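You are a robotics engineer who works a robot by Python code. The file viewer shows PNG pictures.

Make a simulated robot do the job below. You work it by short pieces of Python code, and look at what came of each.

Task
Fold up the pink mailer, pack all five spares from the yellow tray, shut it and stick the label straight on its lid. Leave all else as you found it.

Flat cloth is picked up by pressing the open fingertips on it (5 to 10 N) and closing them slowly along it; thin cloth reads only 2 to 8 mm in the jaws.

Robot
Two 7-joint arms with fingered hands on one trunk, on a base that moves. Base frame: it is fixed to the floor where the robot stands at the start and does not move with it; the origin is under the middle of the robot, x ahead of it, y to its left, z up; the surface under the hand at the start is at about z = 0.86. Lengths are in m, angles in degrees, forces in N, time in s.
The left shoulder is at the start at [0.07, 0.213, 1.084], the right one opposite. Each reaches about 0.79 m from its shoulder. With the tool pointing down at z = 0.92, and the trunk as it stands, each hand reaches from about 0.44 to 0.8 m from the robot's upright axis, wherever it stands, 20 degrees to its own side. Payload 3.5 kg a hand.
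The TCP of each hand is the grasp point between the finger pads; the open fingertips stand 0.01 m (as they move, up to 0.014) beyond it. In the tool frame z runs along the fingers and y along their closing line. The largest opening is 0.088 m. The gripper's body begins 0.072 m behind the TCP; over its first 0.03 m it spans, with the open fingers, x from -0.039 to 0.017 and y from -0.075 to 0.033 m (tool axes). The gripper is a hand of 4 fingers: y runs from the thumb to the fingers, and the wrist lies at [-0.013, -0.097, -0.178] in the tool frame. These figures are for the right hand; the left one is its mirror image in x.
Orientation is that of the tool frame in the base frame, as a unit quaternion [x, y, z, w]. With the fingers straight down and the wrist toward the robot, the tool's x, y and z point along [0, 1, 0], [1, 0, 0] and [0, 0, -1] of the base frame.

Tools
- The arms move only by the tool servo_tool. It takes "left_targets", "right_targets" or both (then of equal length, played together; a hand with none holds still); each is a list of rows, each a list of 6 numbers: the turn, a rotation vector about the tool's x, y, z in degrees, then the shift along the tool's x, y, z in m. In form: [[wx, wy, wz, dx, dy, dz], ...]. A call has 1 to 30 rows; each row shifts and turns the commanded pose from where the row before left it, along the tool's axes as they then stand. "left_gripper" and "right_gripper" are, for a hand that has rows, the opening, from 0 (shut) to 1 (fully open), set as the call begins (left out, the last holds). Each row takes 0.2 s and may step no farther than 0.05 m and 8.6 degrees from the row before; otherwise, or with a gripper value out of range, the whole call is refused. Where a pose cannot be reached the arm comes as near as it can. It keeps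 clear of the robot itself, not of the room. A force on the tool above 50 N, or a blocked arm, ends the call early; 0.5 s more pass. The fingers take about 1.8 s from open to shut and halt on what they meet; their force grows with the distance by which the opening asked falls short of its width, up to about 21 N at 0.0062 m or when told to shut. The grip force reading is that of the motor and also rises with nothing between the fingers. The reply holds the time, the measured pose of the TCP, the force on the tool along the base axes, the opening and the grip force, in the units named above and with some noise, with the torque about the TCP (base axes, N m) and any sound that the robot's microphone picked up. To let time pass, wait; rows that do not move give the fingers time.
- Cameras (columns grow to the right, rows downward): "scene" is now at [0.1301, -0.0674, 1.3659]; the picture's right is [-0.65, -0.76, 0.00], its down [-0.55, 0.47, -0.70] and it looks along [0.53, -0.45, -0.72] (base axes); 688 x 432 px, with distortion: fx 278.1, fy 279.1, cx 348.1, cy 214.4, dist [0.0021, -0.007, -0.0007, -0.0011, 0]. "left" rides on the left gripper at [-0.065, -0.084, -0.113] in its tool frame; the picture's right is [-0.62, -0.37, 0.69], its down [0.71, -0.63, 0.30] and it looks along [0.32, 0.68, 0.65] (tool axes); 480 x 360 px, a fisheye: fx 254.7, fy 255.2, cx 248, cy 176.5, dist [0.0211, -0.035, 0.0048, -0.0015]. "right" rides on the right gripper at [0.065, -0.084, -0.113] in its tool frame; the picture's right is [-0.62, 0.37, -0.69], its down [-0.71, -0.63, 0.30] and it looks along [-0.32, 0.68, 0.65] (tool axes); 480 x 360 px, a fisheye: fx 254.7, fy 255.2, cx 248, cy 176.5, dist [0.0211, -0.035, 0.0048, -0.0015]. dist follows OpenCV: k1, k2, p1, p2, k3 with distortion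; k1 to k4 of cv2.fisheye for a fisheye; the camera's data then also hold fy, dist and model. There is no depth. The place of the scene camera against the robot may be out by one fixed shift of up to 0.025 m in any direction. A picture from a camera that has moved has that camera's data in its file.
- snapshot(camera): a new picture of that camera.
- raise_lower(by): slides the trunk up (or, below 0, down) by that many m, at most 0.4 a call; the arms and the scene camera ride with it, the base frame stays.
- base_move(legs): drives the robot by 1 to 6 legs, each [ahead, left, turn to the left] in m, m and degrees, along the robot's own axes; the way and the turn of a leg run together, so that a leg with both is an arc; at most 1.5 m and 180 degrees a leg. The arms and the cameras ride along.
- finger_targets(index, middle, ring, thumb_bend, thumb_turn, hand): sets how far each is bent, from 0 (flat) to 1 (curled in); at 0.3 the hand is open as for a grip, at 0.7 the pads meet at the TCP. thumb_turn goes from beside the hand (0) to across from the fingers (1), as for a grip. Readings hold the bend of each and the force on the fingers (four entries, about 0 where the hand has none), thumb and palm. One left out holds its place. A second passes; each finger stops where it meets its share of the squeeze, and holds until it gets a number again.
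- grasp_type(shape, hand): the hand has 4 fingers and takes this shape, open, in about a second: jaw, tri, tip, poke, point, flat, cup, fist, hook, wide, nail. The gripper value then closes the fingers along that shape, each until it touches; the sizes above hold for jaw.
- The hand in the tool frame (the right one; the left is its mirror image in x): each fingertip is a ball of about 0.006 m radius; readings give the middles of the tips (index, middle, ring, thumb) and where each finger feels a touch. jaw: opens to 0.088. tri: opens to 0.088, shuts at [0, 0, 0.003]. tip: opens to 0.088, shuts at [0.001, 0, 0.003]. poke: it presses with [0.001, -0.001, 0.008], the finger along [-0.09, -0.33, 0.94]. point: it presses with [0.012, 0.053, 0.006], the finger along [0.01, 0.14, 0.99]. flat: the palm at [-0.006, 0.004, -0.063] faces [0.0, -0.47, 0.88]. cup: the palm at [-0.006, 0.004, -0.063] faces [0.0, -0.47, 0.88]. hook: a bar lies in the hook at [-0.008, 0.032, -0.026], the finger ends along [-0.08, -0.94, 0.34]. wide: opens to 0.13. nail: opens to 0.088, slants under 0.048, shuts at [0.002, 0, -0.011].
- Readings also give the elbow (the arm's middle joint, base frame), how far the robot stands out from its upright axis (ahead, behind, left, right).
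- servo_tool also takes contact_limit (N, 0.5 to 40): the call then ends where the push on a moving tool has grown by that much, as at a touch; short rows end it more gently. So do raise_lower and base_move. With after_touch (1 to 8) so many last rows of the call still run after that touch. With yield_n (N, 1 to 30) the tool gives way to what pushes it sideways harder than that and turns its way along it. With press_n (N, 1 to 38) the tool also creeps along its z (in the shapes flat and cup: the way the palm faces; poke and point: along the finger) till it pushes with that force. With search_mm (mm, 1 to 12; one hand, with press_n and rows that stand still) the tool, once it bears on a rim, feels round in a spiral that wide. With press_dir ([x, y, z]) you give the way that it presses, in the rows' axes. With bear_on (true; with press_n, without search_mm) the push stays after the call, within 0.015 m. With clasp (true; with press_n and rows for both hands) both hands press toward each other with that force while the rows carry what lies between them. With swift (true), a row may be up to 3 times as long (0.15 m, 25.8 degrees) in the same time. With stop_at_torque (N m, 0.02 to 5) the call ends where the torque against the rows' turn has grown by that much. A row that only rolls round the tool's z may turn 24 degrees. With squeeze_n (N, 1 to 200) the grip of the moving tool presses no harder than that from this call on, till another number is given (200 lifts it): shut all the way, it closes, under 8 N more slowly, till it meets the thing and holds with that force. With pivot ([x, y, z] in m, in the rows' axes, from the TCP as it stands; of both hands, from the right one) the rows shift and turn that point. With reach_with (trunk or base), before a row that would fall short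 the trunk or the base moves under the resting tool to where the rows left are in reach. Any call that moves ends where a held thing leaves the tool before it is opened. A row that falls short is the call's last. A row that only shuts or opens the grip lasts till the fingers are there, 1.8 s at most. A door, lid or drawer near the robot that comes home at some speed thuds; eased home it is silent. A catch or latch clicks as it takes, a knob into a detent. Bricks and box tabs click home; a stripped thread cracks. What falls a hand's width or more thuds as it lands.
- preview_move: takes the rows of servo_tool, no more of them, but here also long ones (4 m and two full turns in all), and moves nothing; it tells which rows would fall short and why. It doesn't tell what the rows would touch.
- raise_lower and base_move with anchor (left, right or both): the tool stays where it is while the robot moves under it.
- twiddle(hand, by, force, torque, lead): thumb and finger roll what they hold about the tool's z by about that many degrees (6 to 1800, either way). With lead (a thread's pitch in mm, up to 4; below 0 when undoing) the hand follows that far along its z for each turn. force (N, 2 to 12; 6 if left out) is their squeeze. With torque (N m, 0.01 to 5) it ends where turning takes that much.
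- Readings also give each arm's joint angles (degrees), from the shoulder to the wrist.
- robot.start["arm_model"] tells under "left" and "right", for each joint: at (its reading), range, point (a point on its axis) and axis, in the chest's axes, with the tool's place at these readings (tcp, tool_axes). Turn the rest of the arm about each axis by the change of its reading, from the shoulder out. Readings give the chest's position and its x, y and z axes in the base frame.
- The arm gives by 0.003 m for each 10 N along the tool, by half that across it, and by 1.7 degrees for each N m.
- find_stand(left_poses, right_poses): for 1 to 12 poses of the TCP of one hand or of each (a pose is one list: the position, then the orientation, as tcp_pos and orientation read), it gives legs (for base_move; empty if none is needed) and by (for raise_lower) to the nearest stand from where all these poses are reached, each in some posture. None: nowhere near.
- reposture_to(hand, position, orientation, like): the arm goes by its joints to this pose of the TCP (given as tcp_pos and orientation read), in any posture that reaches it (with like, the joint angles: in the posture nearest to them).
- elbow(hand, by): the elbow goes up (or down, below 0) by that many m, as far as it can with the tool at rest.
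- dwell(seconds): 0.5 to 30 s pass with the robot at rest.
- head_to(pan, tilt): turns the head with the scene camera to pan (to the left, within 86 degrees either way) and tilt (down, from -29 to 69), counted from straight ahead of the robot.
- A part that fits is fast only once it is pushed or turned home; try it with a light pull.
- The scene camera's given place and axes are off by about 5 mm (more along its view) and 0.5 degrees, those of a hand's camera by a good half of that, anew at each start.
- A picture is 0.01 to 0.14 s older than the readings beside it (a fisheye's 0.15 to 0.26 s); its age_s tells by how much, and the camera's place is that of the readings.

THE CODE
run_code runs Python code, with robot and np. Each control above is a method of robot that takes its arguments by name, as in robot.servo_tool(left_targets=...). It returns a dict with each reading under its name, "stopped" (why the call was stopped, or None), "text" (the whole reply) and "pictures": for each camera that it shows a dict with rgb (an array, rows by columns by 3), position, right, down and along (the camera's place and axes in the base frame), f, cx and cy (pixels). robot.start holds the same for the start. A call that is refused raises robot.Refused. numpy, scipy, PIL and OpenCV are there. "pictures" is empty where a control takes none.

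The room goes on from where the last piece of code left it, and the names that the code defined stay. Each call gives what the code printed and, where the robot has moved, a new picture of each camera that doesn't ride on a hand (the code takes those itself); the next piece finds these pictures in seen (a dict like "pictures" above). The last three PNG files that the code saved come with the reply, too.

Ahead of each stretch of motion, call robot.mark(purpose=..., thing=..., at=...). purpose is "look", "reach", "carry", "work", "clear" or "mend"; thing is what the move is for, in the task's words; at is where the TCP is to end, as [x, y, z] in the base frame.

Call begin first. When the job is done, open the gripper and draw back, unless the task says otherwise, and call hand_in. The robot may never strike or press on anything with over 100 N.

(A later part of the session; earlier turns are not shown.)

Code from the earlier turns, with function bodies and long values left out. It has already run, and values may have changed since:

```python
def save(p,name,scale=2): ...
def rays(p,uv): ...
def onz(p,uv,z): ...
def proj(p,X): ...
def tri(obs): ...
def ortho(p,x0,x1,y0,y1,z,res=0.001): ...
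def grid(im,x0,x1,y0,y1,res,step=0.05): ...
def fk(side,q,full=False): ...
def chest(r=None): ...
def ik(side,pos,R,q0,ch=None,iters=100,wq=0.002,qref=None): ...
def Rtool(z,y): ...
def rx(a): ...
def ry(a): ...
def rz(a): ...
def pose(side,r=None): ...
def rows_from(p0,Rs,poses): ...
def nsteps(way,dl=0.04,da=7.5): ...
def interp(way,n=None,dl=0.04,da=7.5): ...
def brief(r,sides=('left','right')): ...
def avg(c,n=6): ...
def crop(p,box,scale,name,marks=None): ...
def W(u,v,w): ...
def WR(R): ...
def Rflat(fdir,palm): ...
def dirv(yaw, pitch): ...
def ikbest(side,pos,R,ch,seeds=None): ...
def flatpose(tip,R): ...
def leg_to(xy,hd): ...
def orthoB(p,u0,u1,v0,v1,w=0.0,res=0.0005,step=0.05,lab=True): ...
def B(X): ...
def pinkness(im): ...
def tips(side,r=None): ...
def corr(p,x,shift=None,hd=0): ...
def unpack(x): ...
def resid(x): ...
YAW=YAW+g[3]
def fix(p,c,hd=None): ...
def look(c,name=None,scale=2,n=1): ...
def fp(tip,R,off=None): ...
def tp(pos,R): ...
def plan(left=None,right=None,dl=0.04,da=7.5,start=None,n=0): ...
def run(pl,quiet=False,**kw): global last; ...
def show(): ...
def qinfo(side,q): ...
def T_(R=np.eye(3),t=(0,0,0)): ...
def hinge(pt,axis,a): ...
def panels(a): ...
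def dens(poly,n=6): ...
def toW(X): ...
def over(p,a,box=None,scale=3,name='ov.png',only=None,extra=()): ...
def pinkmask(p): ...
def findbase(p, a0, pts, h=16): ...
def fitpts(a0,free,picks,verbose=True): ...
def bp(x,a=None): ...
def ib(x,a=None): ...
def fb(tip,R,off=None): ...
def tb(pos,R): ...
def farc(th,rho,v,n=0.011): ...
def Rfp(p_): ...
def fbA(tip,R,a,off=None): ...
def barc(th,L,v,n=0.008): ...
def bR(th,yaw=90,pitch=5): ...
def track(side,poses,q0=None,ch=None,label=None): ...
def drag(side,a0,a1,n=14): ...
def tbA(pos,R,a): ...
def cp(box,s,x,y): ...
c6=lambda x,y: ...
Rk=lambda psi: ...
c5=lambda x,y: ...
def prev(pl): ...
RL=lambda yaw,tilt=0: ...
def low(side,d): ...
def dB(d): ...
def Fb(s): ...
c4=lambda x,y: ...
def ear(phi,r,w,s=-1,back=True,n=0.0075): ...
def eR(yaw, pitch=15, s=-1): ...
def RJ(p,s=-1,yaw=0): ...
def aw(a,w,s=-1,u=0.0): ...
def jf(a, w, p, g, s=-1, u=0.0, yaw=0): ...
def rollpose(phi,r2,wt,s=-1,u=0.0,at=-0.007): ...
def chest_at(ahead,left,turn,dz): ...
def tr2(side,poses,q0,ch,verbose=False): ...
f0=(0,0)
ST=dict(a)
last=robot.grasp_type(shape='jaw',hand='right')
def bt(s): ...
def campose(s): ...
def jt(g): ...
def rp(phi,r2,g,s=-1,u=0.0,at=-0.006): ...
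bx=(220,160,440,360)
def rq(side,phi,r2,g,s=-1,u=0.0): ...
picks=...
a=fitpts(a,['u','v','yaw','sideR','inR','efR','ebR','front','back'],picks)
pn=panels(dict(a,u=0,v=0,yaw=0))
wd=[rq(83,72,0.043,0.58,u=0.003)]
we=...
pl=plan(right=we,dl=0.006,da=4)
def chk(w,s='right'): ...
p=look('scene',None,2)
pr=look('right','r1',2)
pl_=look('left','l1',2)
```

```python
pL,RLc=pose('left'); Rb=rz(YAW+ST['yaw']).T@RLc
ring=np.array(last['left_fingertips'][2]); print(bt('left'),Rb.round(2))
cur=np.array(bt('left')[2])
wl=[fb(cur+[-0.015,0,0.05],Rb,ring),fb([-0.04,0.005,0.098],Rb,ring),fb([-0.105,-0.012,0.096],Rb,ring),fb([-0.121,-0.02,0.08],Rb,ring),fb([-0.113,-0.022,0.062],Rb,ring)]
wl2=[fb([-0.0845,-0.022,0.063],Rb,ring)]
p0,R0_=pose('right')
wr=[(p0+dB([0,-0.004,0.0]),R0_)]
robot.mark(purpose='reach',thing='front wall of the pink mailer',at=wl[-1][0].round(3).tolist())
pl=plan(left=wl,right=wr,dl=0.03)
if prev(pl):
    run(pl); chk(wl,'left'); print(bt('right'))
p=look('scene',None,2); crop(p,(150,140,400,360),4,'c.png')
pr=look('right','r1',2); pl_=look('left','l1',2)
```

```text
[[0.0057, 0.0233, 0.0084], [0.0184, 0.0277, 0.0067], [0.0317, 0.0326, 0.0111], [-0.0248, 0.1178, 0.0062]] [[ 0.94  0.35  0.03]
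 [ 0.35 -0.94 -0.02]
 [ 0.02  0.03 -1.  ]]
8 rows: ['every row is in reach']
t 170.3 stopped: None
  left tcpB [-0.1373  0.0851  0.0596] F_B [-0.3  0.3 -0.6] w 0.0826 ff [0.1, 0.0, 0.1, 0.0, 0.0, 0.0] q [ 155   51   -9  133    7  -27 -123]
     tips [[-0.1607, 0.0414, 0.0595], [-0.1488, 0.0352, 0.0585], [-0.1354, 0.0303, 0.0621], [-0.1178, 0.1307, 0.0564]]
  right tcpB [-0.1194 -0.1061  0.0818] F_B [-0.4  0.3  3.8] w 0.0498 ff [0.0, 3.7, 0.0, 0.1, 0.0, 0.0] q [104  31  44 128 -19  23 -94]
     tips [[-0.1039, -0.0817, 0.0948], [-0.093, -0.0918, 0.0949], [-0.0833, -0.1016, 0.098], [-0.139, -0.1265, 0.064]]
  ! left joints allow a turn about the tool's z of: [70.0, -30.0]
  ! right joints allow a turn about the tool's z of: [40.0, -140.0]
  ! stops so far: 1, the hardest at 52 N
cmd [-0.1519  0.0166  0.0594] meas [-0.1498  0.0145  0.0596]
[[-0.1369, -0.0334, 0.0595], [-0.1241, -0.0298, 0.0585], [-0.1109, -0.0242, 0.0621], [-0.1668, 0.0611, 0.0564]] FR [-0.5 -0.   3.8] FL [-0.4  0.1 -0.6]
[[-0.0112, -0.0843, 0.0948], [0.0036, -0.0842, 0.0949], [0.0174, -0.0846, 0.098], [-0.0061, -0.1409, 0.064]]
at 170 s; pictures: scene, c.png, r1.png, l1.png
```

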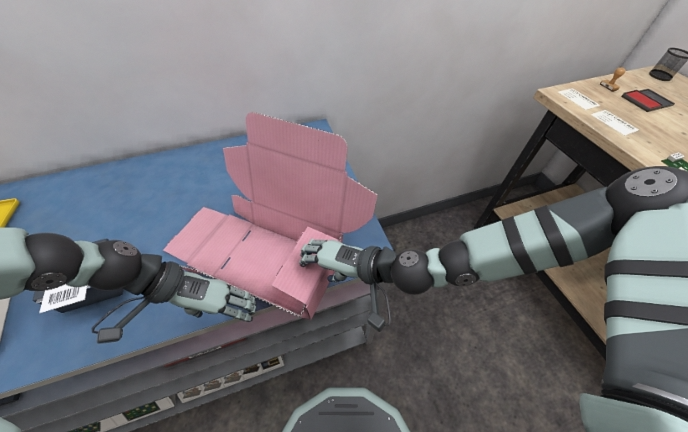

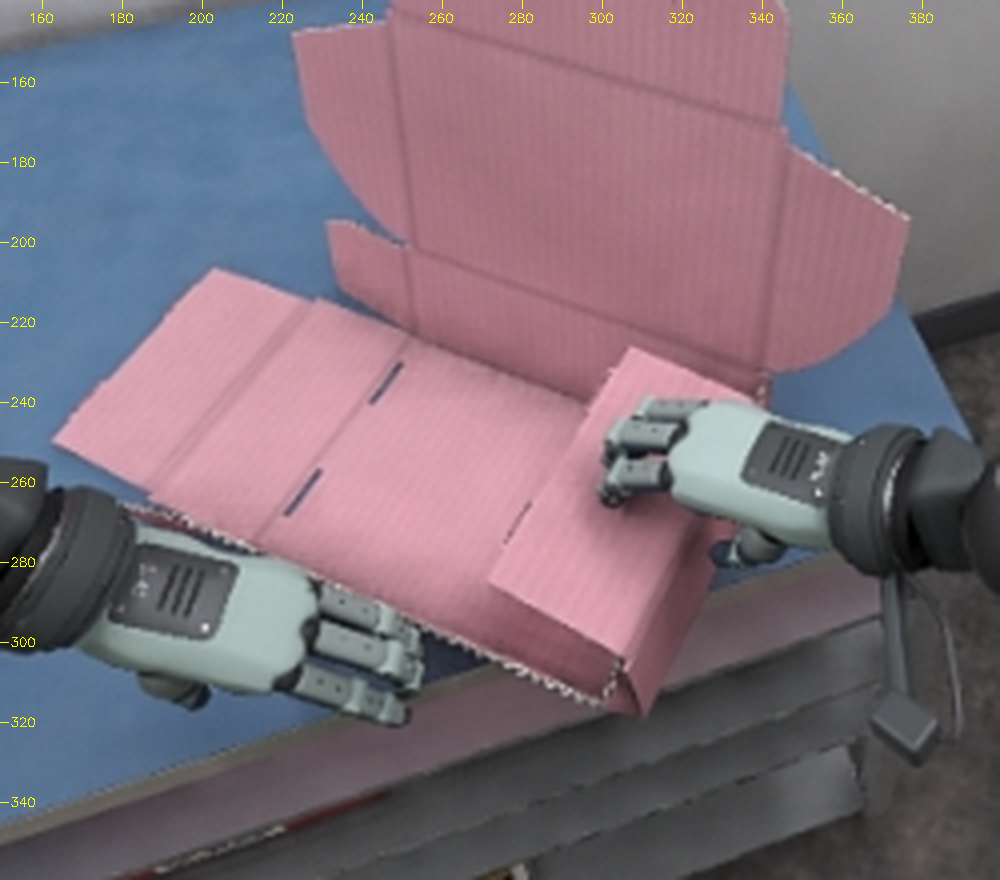

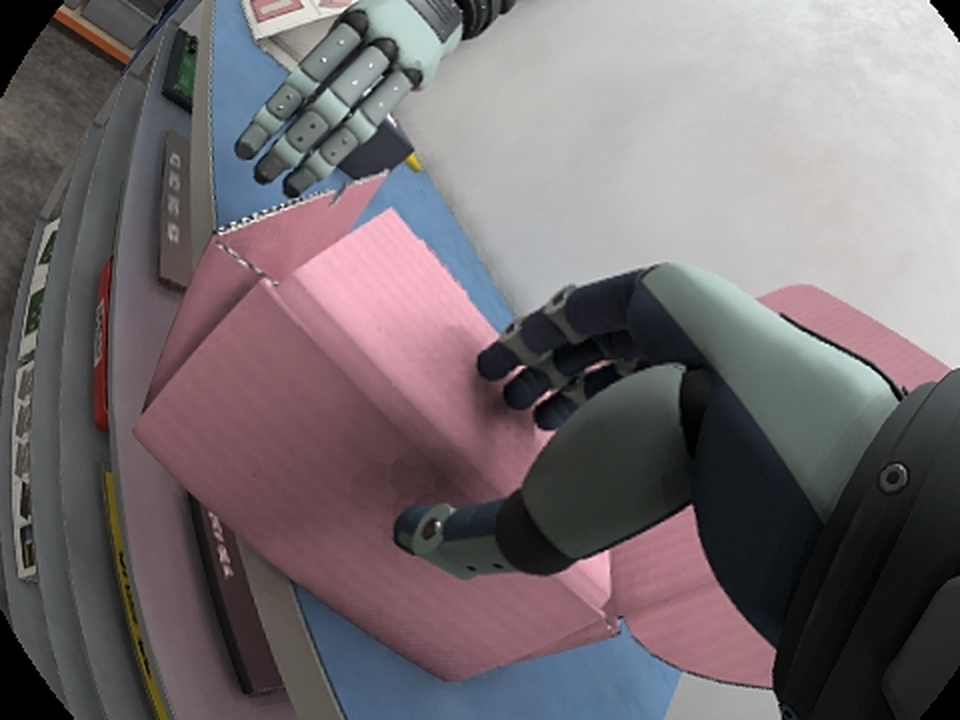

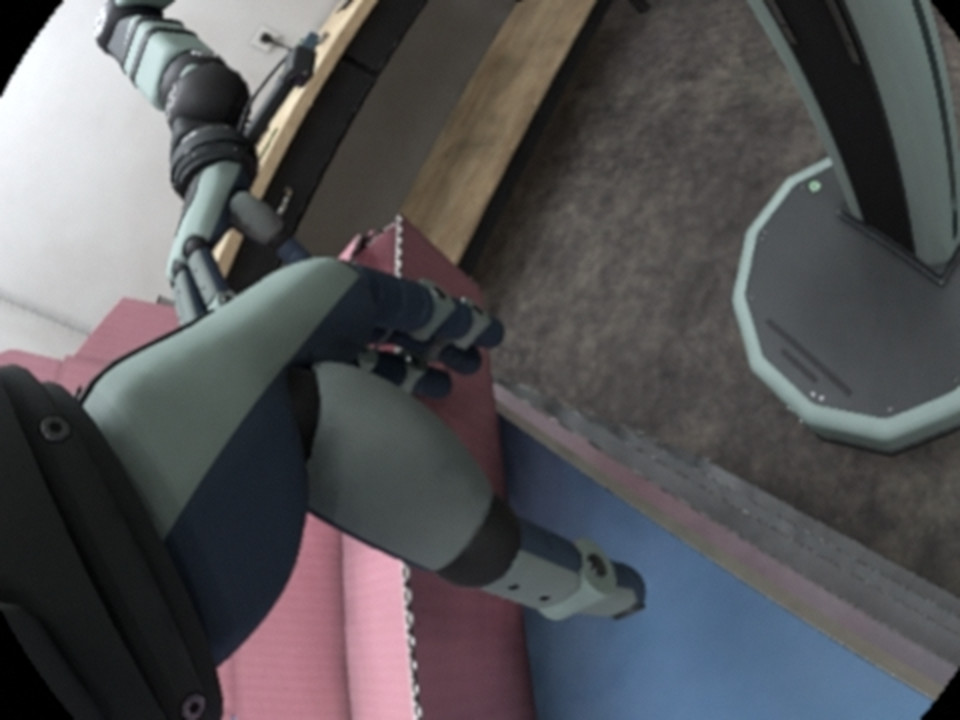

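```python
robot.mark(purpose='work',thing='front wall of the pink mailer',at=wl2[-1][0].round(3).tolist())
pl=plan(left=wl2,dl=0.005)
if prev(pl):
    run(pl,contact_limit=4); chk(wl2,'left'); print(bt('right'))
p=look('scene',None,2); crop(p,(150,140,400,360),4,'c.png')
pr=look('right','r1',2)
```

```text
6 rows: ['every row is in reach']
t 172.0 stopped: None
  left tcpB [-0.1175  0.0698  0.0599] F_B [-1.8  1.8  0.2] w 0.0826 ff [0.1, 0.0, 1.1, 0.0, 0.1, 0.1] q [ 149   49   -3  129    6  -28 -120]
     tips [[-0.141, 0.0262, 0.0598], [-0.1292, 0.02, 0.0588], [-0.1157, 0.0138, 0.0615], [-0.0979, 0.1154, 0.0567]]
  right tcpB [-0.1195 -0.1066  0.0818] F_B [-1.  -0.7  2.9] w 0.0499 ff [0.0, 3.6, 0.0, 0.1, 0.1, 0.0] q [104  31  44 128 -19  23 -94]
     tips [[-0.1039, -0.0823, 0.0948], [-0.0931, -0.0923, 0.0949], [-0.0834, -0.1021, 0.098], [-0.139, -0.1271, 0.064]]
  ! left joints allow a turn about the tool's z of: [90.0, -40.0]
  ! stops so far: 1, the hardest at 52 N
cmd [-0.1234  0.0166  0.0604] meas [-0.1249  0.0169  0.0599]
[[-0.1122, -0.031, 0.0598], [-0.0993, -0.0274, 0.0588], [-0.0852, -0.0227, 0.0615], [-0.1419, 0.0635, 0.0567]] FR [-0.2 -1.2  2.9] FL [-2.6  0.1  0.2]
[[-0.0109, -0.0847, 0.0948], [0.0039, -0.0846, 0.0949], [0.0177, -0.0851, 0.098], [-0.0058, -0.1414, 0.064]]
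at 172 s; pictures: scene, c.png, r1.png
```

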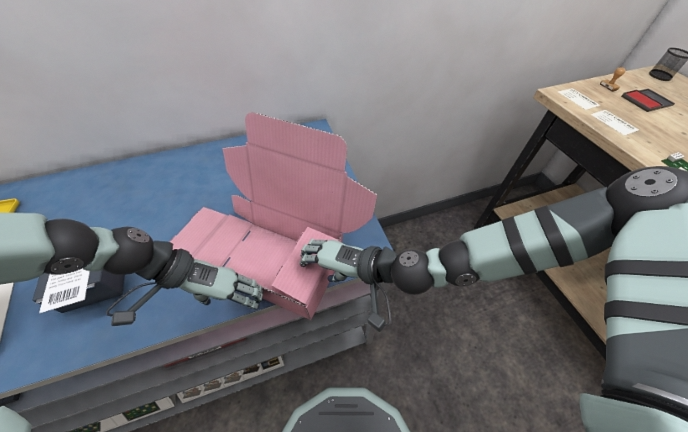

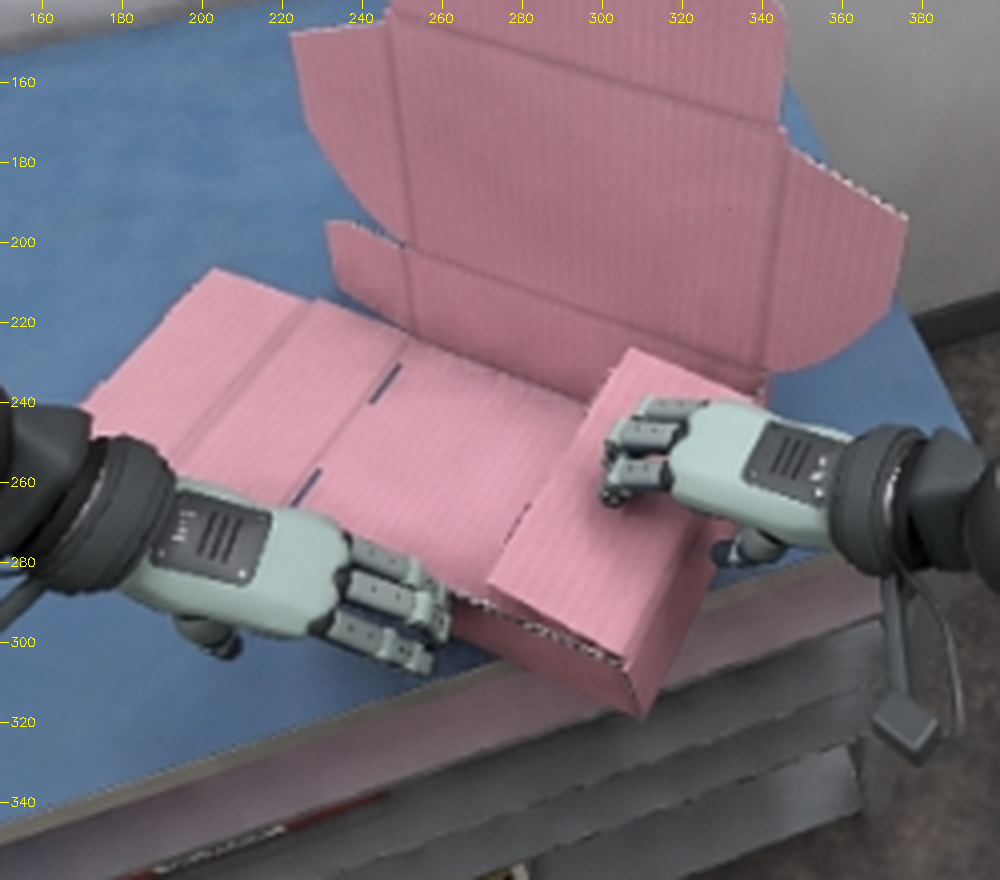

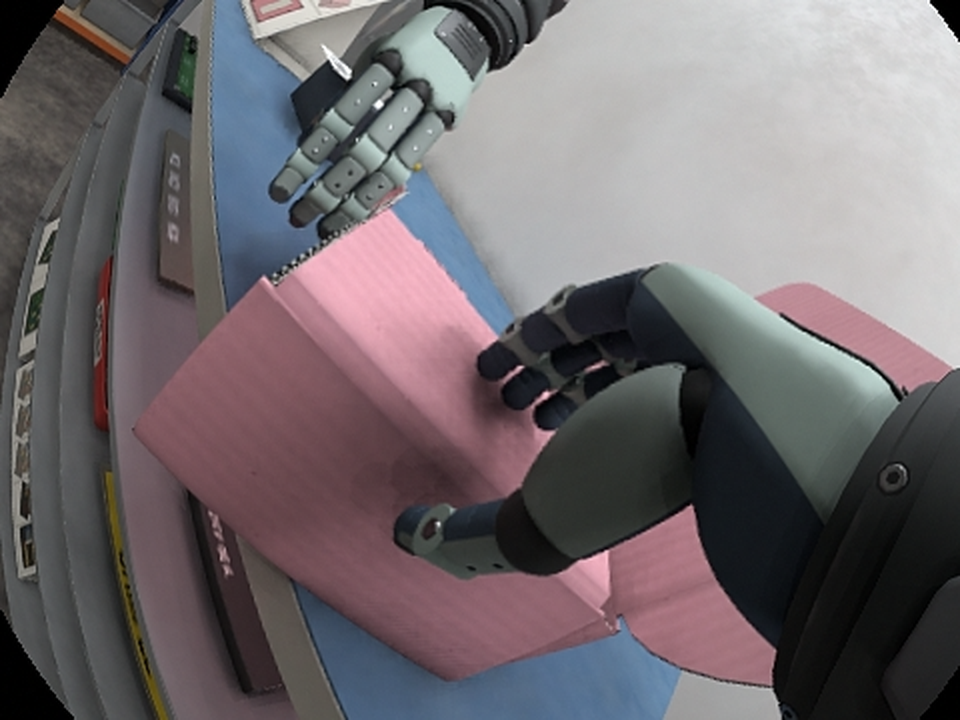

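```python
def RH(yaw,p):
    t=np.radians(p); z=np.array([np.cos(t),0,-np.sin(t)]); y=np.array([np.sin(t),0,np.cos(t)])
    return rz(yaw)@np.stack([np.cross(y,z),y,z],1)
p=look('scene',None,2,n=3)
ST.update(front=90,back=73.5,sideR=89,inR=78,efR=90,ebR=100)
over(p,ST,(150,100,420,360),4,'ov.png')
pn=panels(dict(ST,u=0,v=0,yaw=0)); print(pn['tuck'].round(3))
idx=np.array(last['left_fingertips'][0])
for yaw,pit in [(-45,75),(-60,70),(-35,75)]:
    print(yaw,pit)
    ws=[fb([-0.1,0.0,0.12],Rb,idx),fb([0.05,0.03,0.3],RH(yaw,pit),idx),fb([0.19,0.03,0.31],RH(yaw,pit),idx),fb([0.185,0.03,0.268],RH(yaw,pit),idx),fb([0.12,0.03,0.283],RH(yaw,pit),idx),fb([0.03,0.03,0.282],RH(yaw,pit),idx)]
    track('left',ws)
    print(robot.preview_move(left_targets=rows_from(*pose('left'),ws))['text'][:300])
```

```text
[[ 0.15  -0.111  0.22 ]
 [ 0.167 -0.11   0.269]
 [ 0.171 -0.104  0.282]
 [ 0.173 -0.092  0.287]
 [ 0.173  0.092  0.287]
 [ 0.171  0.104  0.282]
 [ 0.167  0.11   0.269]
 [ 0.15   0.111  0.22 ]]
-45 75
0 err 0 mm 0 deg q [ 161   48   -4  124    8  -41 -116] elbow [-0.2   0.33  0.49] wrist [-0.04  0.17  0.29]
1 err 0 mm 0 deg q [160  50  20 103   6 -47 -77] elbow [-0.2   0.33  0.49] wrist [0.03 0.15 0.44]
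2 err 0 mm 0 deg q [131  32  38  67  -1 -55 -70] elbow [-0.12  0.21  0.47] wrist [0.13 0.05 0.45]
3 err 0 mm 0 deg q [129  34  36  72  -2 -50 -72] elbow [-0.11  0.22  0.45] wrist [0.13 0.06 0.4 ]
4 err 0 mm 0 deg q [142  43  30  89   2 -47 -75] elbow [-0.15  0.28  0.48] wrist [0.08 0.1  0.42]
5 err 0 mm 0 deg q [163  54  17 108  10 -45 -81] elbow [-0.21  0.35  0.48] wrist [0.02 0.16 0.42]
every row is in reach
left fingertips at the last pose, as now bent (base frame): [[0.501, -0.539, 1.145], [0.514, -0.543, 1.144], [0.528, -0.545, 1.147], [0.525, -0.447, 1.12]]
-60 70
0 err 0 mm 0 deg q [ 161   48   -4  124    8  -41 -116] elbow [-0.2   0.33  0.49] wrist [-0.04  0.17  0.29]
1 err 0 mm 0 deg q [145  51  29  90   0 -63 -85] elbow [-0.16  0.31  0.46] wrist [0.08 0.15 0.42]
2 err 0 mm 0 deg q [116  28  51  44  -1 -77 -81] elbow [-0.09  0.17  0.41] wrist [0.18 0.05 0.43]
3 err 0 mm 0 deg q [114  31  49  51  -2 -71 -83] elbow [-0.08  0.19  0.4 ] wrist [0.18 0.06 0.39]
4 err 0 mm 0 deg q [128  43  42  73   1 -65 -86] elbow [-0.12  0.26  0.44] wrist [0.13 0.1  0.4 ]
5 err 0 mm 0 deg q [147  56  30  95   9 -60 -93] elbow [-0.17  0.33  0.45] wrist [0.07 0.16 0.4 ]
every row is in reach
left fingertips at the last pose, as now bent (base frame): [[0.501, -0.539, 1.145], [0.513, -0.546, 1.145], [0.526, -0.552, 1.148], [0.547, -0.458, 1.112]]
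-35 75
0 err 0 mm 0 deg q [ 161   48   -4  124    8  -41 -116] elbow [-0.2   0.33  0.49] wrist [-0.04  0.17  0.29]
1 err 0 mm 0 deg q [167  51  16 111   9 -36 -71] elbow [-0.22  0.34  0.49] wrist [-0.    0.15  0.44]
2 err 0 mm 0 deg q [138  33  32  78   0 -42 -62] elbow [-0.14  0.23  0.49] wrist [0.1  0.05 0.45]
3 err 0 mm 0 deg q [136  35  31  83  -2 -37 -65] elbow [-0.13  0.23  0.48] wrist [0.1  0.05 0.4 ]
4 err 0 mm 0 deg q [150  43  25  98   3 -35 -68] elbow [-0.17  0.29  0.49] wrist [0.05 0.1  0.42]
5 err 0 mm 0 deg q [168  59  20 115  20 -33 -77] elbow [-0.22  0.37  0.46] wrist [-0.02  0.16  0.42]
every row is in reach
left fingertips at the last pose, as now bent (base frame): [[0.501, -0.539, 1.145], [0.515, -0.54, 1.144], [0.529, -0.541, 1.148], [0.508, -0.444, 1.12]]
at 172 s; pictures: scene, ov.png
```

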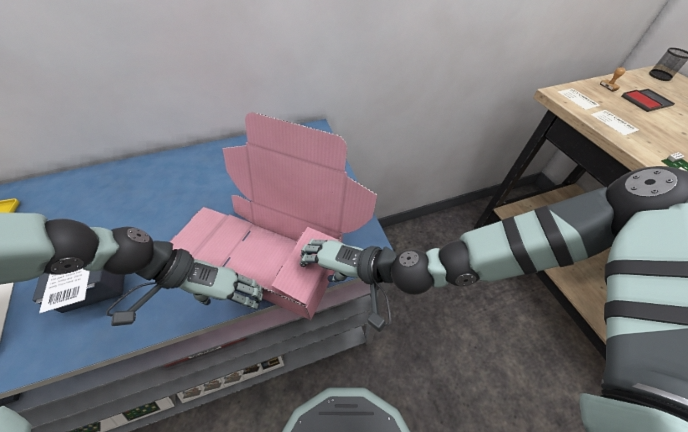

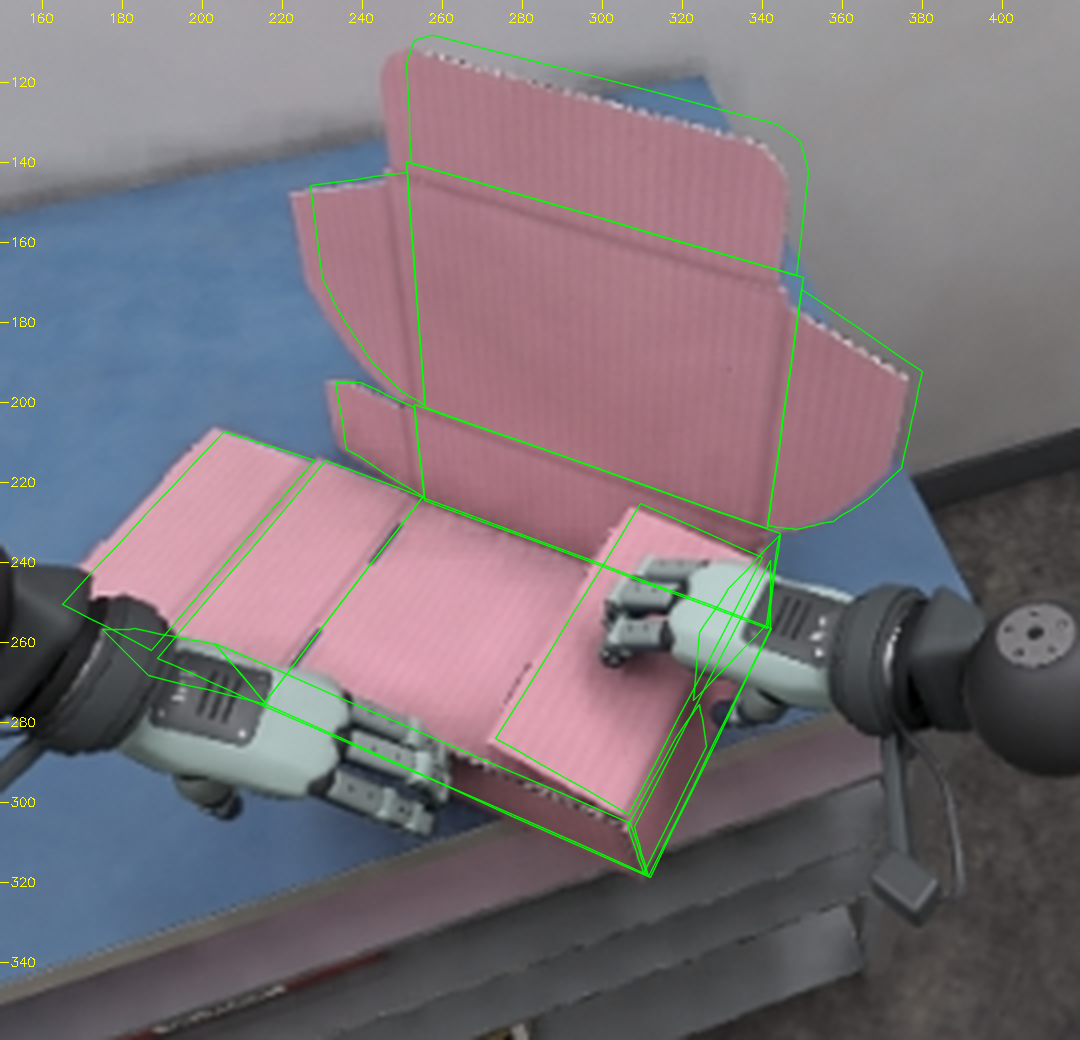

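```python
Rk=RH(-45,75); cur=np.array(bt('left')[0])
wl=[fb(cur+[-0.014,0.003,0.03],Rb,idx),fb([-0.10,-0.015,0.15],RH(-65,85),idx),fb([0.04,0.02,0.28],Rk,idx),fb([0.145,0.03,0.317],Rk,idx),fb([0.18,0.03,0.305],Rk,idx),fb([0.178,0.03,0.27],Rk,idx)]
robot.mark(purpose='reach',thing='lid and back wall of the pink mailer',at=wl[-1][0].round(3).tolist())
pl=plan(left=wl,dl=0.04)
if prev(pl):
    run(pl); chk(wl,'left'); print(bt('right'))
p=look('scene',None,2); crop(p,(150,70,420,360),4,'c.png')
pr=look('right','r1',2); pl_=look('left','l1',2)
```

```text
12 rows: ['every row is in reach']
t 174.9 stopped: None
  left tcpB [ 0.1159 -0.0823  0.2575] F_B [0.2 0.4 0. ] w 0.0826 ff [0.0, 0.0, 0.0, 0.0, 0.0, 0.1] q [133  32  26  75 -15 -48 -64]
     tips [[0.113, -0.1305, 0.2688], [0.1263, -0.1313, 0.268], [0.14, -0.1298, 0.2702], [0.1145, -0.0348, 0.243]]
  right tcpB [-0.1207 -0.1068  0.0805] F_B [-0.  -1.6  2.1] w 0.0505 ff [0.1, 2.2, 0.1, 0.0, 0.0, 0.0] q [104  31  44 128 -19  24 -95]
     tips [[-0.1051, -0.0825, 0.0936], [-0.0948, -0.0917, 0.0936], [-0.0845, -0.1023, 0.0967], [-0.1402, -0.1272, 0.0627]]
  ! left joints allow a turn about the tool's z of: [40.0, -160.0]
  ! stops so far: 1, the hardest at 52 N
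cmd [0.1471 0.0671 0.2589] meas [0.1494 0.0657 0.2575]
[[0.1802, 0.0286, 0.2688], [0.1905, 0.0372, 0.268], [0.1994, 0.0477, 0.2702], [0.1158, 0.0994, 0.243]] FR [ 1.1 -1.2  2.1] FL [-0.1  0.4  0. ]
[[-0.0117, -0.0857, 0.0936], [0.0022, -0.0853, 0.0936], [0.0169, -0.086, 0.0967], [-0.0066, -0.1423, 0.0627]]
at 175 s; pictures: scene, c.png, r1.png, l1.png
```

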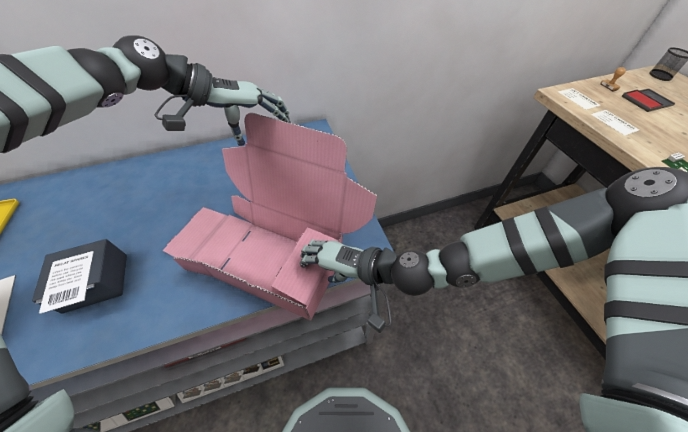

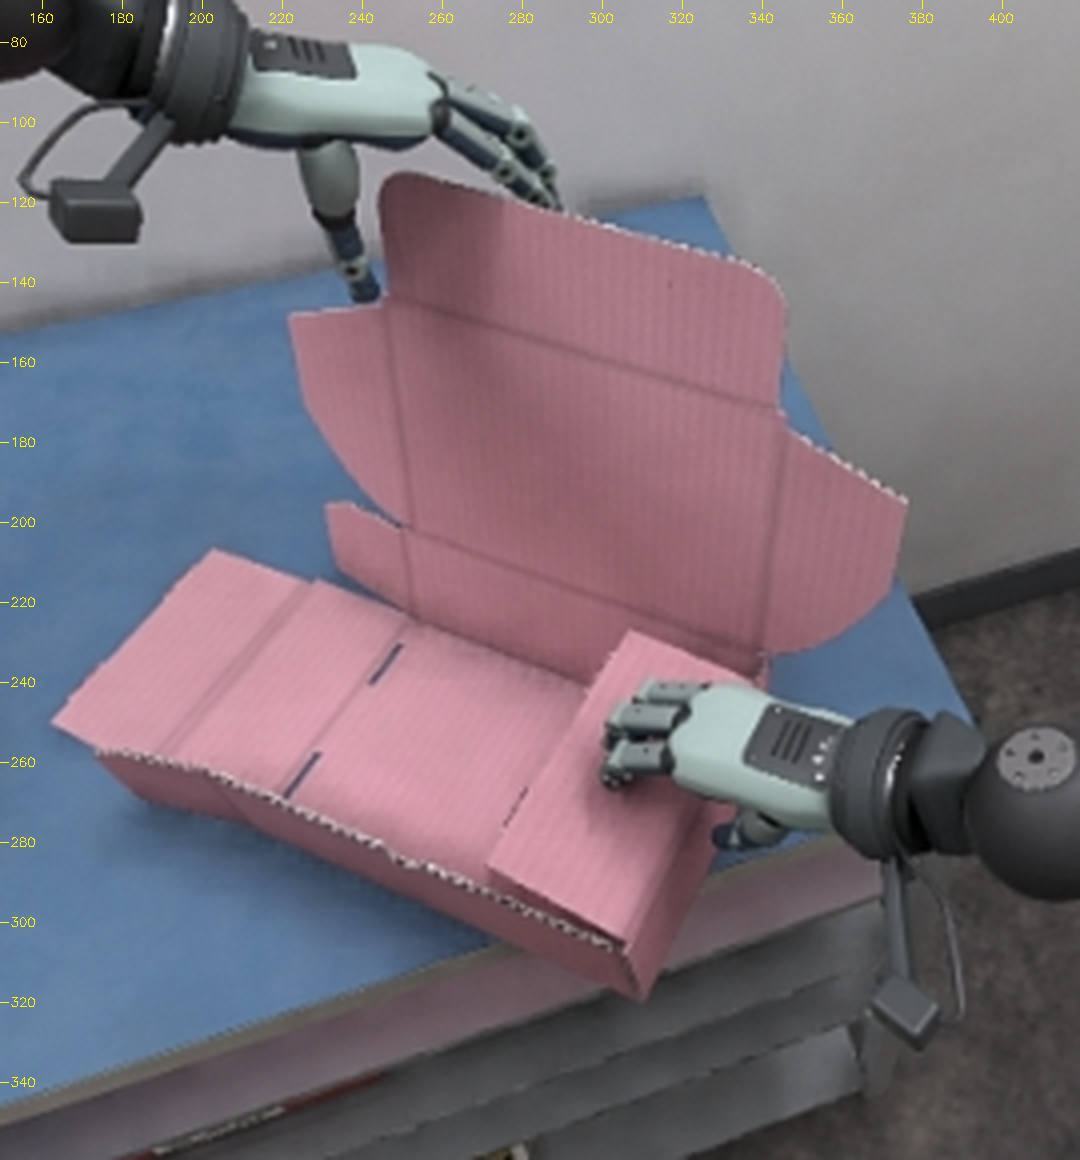

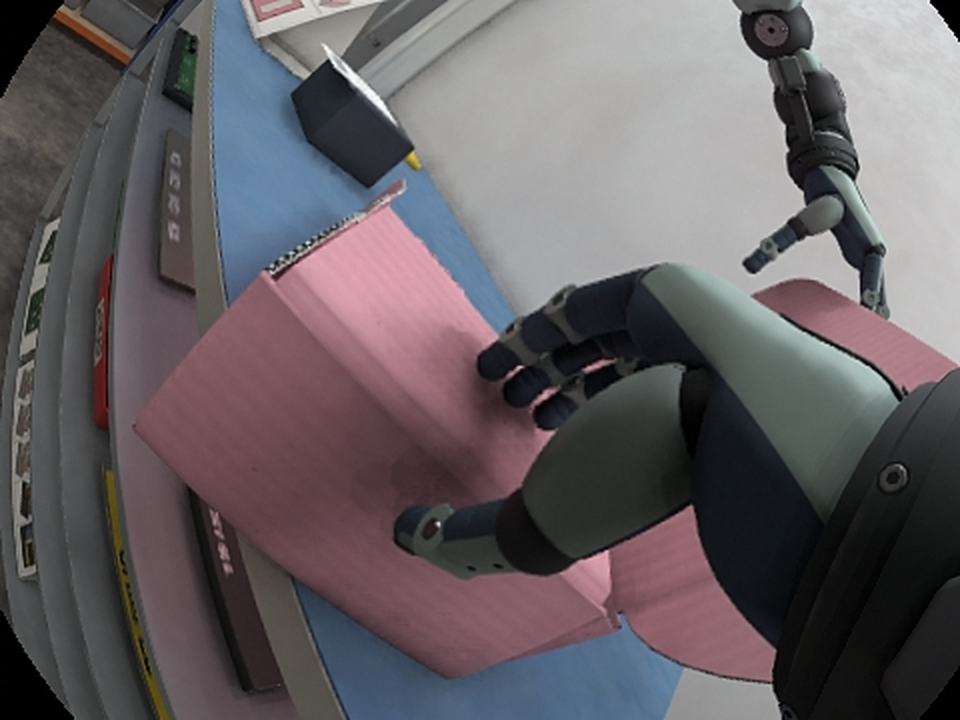

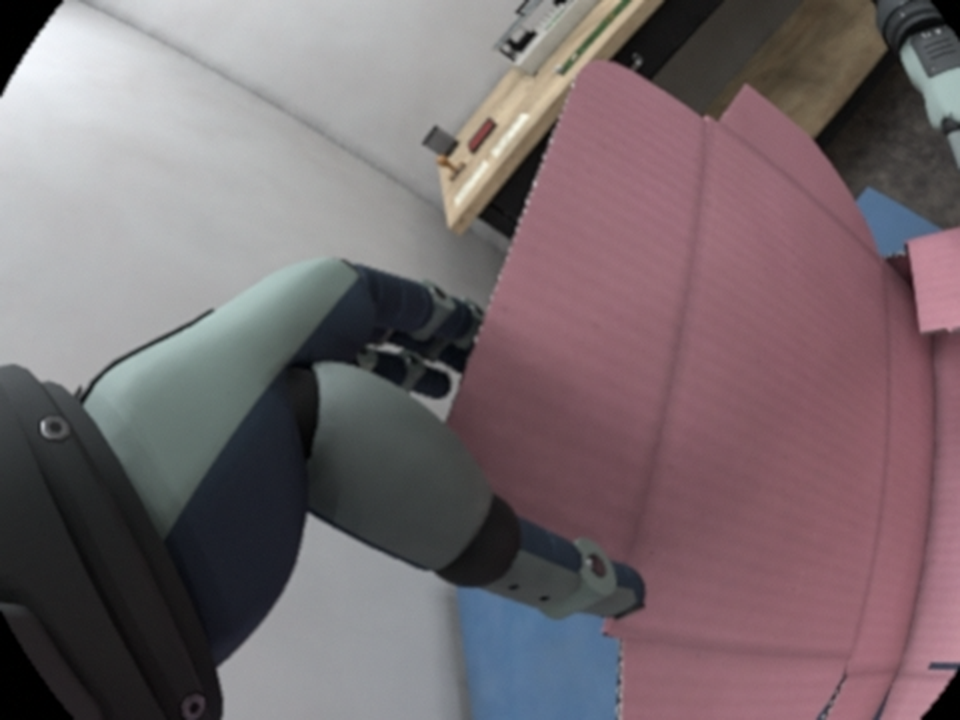

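```python
wl=[fb([0.13,0.03,0.281],Rk,idx),fb([0.09,0.03,0.286],Rk,idx),fb([0.065,0.03,0.286],Rk,idx)]
robot.mark(purpose='work',thing='back wall of the pink mailer',at=wl[-1][0].round(3).tolist())
pl=plan(left=wl,dl=0.014)
if prev(pl):
    run(pl); chk(wl,'left'); print(bt('right'))
p=look('scene',None,2); crop(p,(150,70,420,360),4,'c.png')
pr=look('right','r1',2); pl_=look('left','l1',2)
```

```text
9 rows: ['every row is in reach']
t 177.2 stopped: None
  left tcpB [0.0334 0.0008 0.2776] F_B [0.9 0.2 0.3] w 0.0827 ff [0.6, 0.0, 0.0, 0.0, 0.0, 0.0] q [159  43   9 101 -12 -45 -71]
     tips [[0.0308, -0.0474, 0.2887], [0.0442, -0.0482, 0.2877], [0.0579, -0.0466, 0.2897], [0.0315, 0.0484, 0.2633]]
  right tcpB [-0.1211 -0.1056  0.0813] F_B [-0.6  0.4  2. ] w 0.0505 ff [0.0, 1.8, 0.0, 0.0, 0.0, 0.1] q [102  30  43 127 -20  23 -96]
     tips [[-0.1055, -0.0812, 0.0943], [-0.0952, -0.0904, 0.0943], [-0.0849, -0.1011, 0.0974], [-0.1407, -0.126, 0.0635]]
  ! left joints allow a turn about the tool's z of: [160.0, -200.0]
  ! stops so far: 1, the hardest at 52 N
cmd [0.0341 0.0671 0.2749] meas [0.0323 0.0699 0.2776]
[[0.0634, 0.033, 0.2887], [0.0737, 0.0416, 0.2877], [0.0826, 0.0521, 0.2897], [-0.0016, 0.1033, 0.2633]] FR [-0.7 -0.1  2. ] FL [0.5 0.8 0.3]
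[[-0.0128, -0.085, 0.0943], [0.001, -0.0847, 0.0943], [0.0158, -0.0854, 0.0974], [-0.0078, -0.1417, 0.0635]]
at 177 s; pictures: scene, c.png, r1.png, l1.png
```

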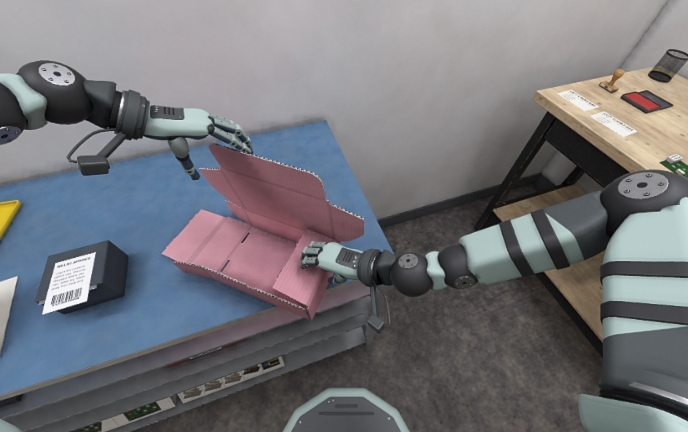

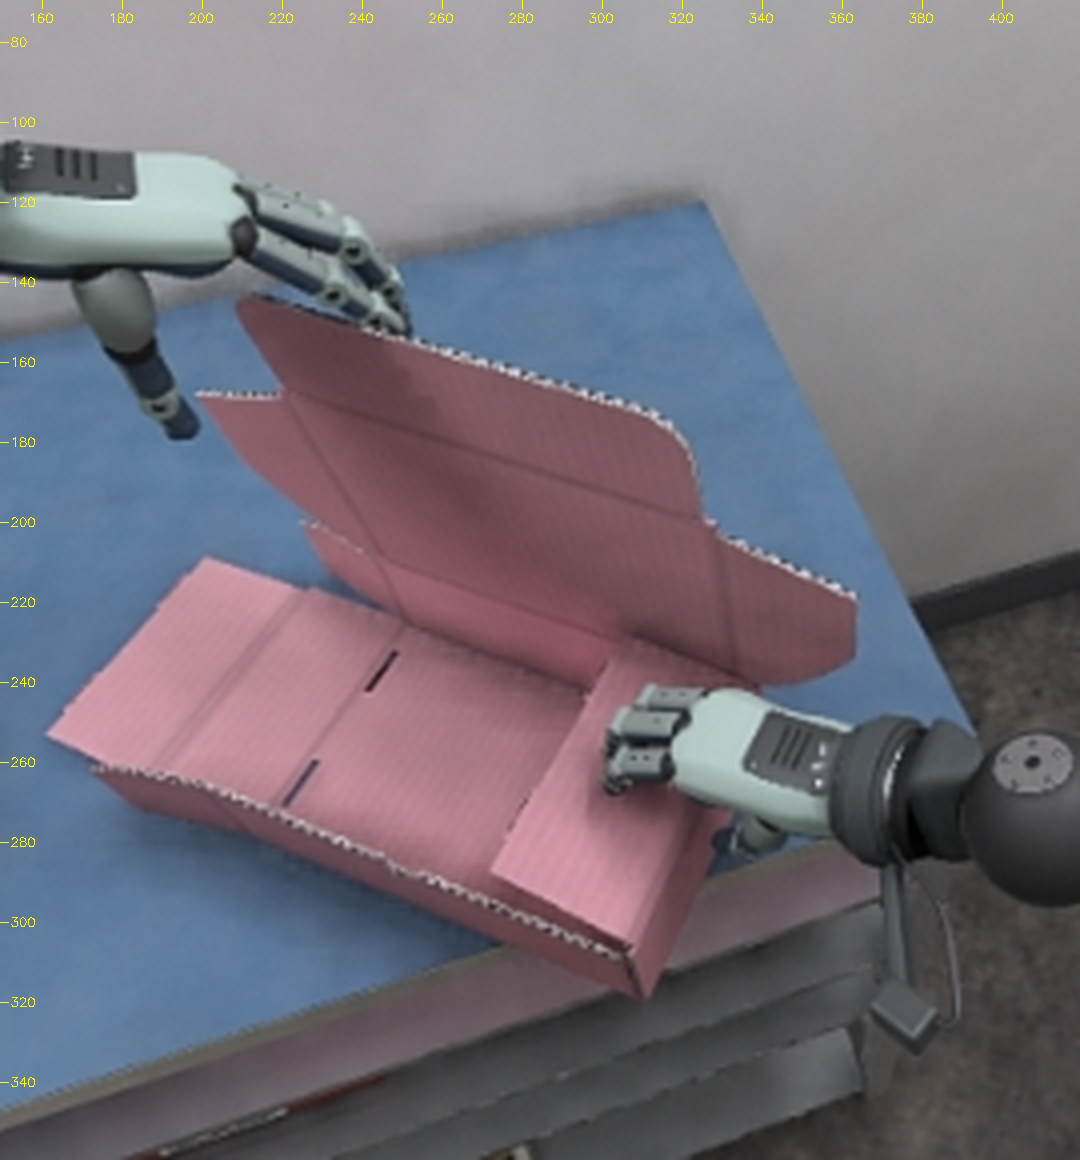

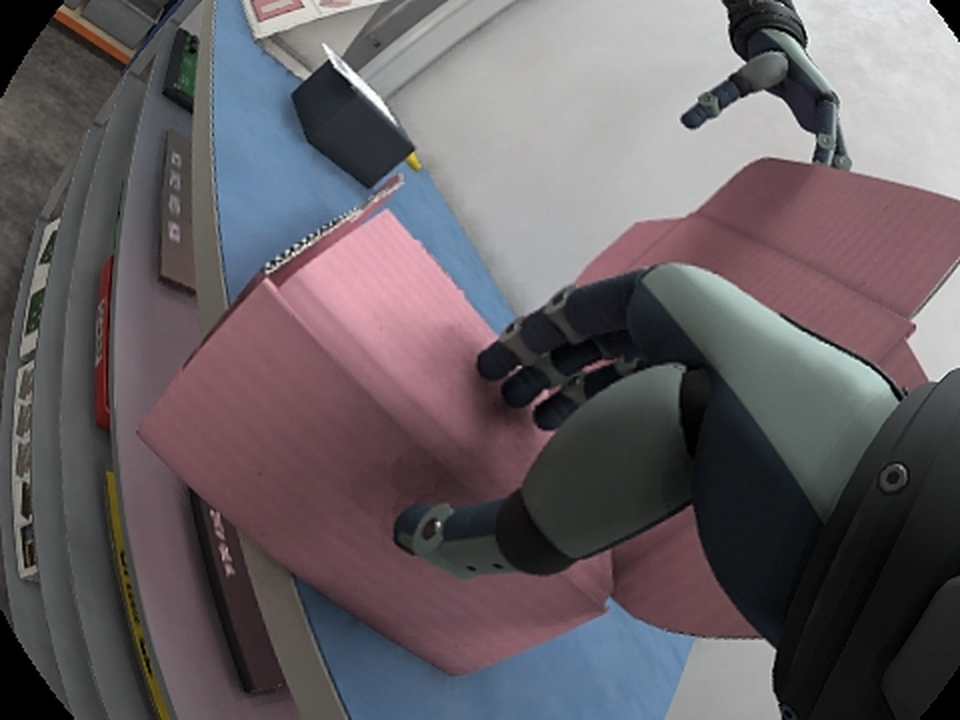

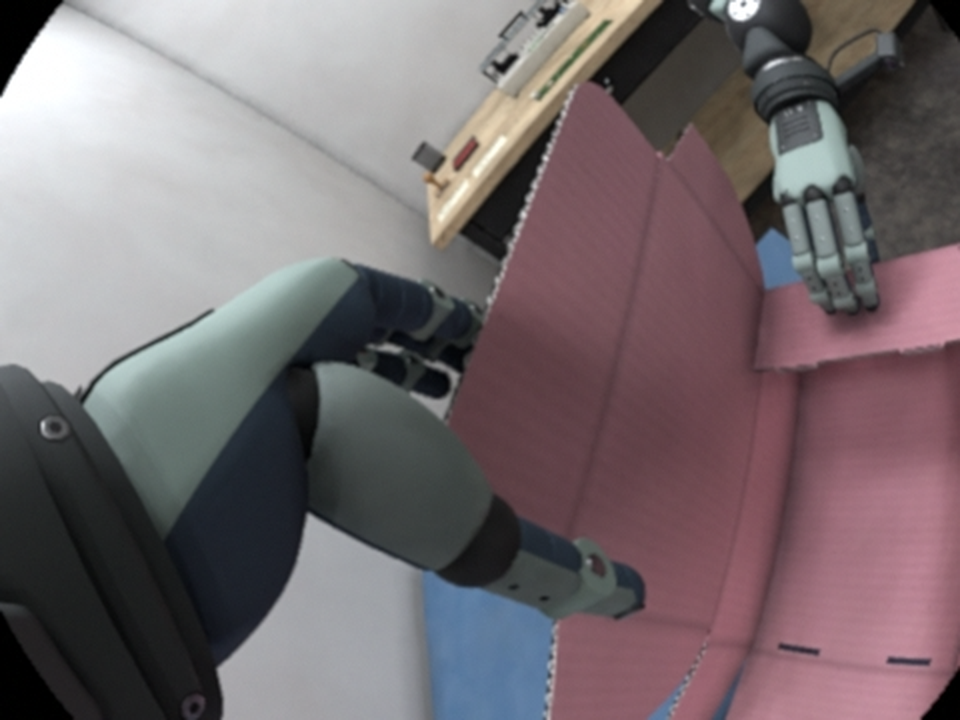

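```python
bx=(150,70,420,360)
a=dict(ST,back=90,lid=5,front=88)
picks=[(p,'inR',1,cp(bx,4,491,872)),(p,'sideR',0,cp(bx,4,646,1001)),(p,'inL',1,cp(bx,4,47,734)),(p,'inL',2,cp(bx,4,205,556)),(p,'wingR',5,cp(bx,4,857,597)),(p,'wingL',5,cp(bx,4,196,395)),
 (pr,'inR',1,cp(f0,2,387,209)),(pr,'sideR',1,cp(f0,2,268,279)),(pr,'sideR',0,cp(f0,2,137,432)),(pr,'sideR',3,cp(f0,2,455,676)),(pr,'front',1,cp(f0,2,264,269)),(pr,'sideR',2,cp(f0,2,606,606)),(pr,'lid',1,cp(f0,2,916,327)),
 (pl_,'inR',2,cp(f0,2,755,370)),(pl_,'lid',1,cp(f0,2,661,156)),(pl_,'lid',0,cp(f0,2,762,283))]
a=fitpts(a,['u','v','yaw','sideR','inR','front','back','lid'],picks)
over(pr,a,None,2,'ov.png',only=['front','back','sideR','inR','lid','tuck']); over(p,a,bx,4,'ov2.png')
```

```text
{'u': -0.0395, 'v': -0.0266, 'yaw': -41.7317, 'front': 86.8399, 'efL': -9.486, 'efR': 90, 'back': 87.9557, 'ebL': -11.8184, 'lid': 9.0492, 'ebR': 100, 'wingR': -0.9216, 'sideR': 88.2789, 'inR': 82.0987} res [2.9, -0.2, 1.9, -0.0, 2.7, 2.2, 2.8, 2.6, 2.7, 0.1, 2.8, -0.2, -0.6, -0.9, 1.3, -0.4, 0.4, -1.1, 0.0, -2.0, -0.6, 0.6, 2.3, 0.4, -0.2, -2.0, -0.1, 0.2, -1.4, -0.4, 0.1, 11.3]
at 177 s; pictures: ov.png, ov2.png
```

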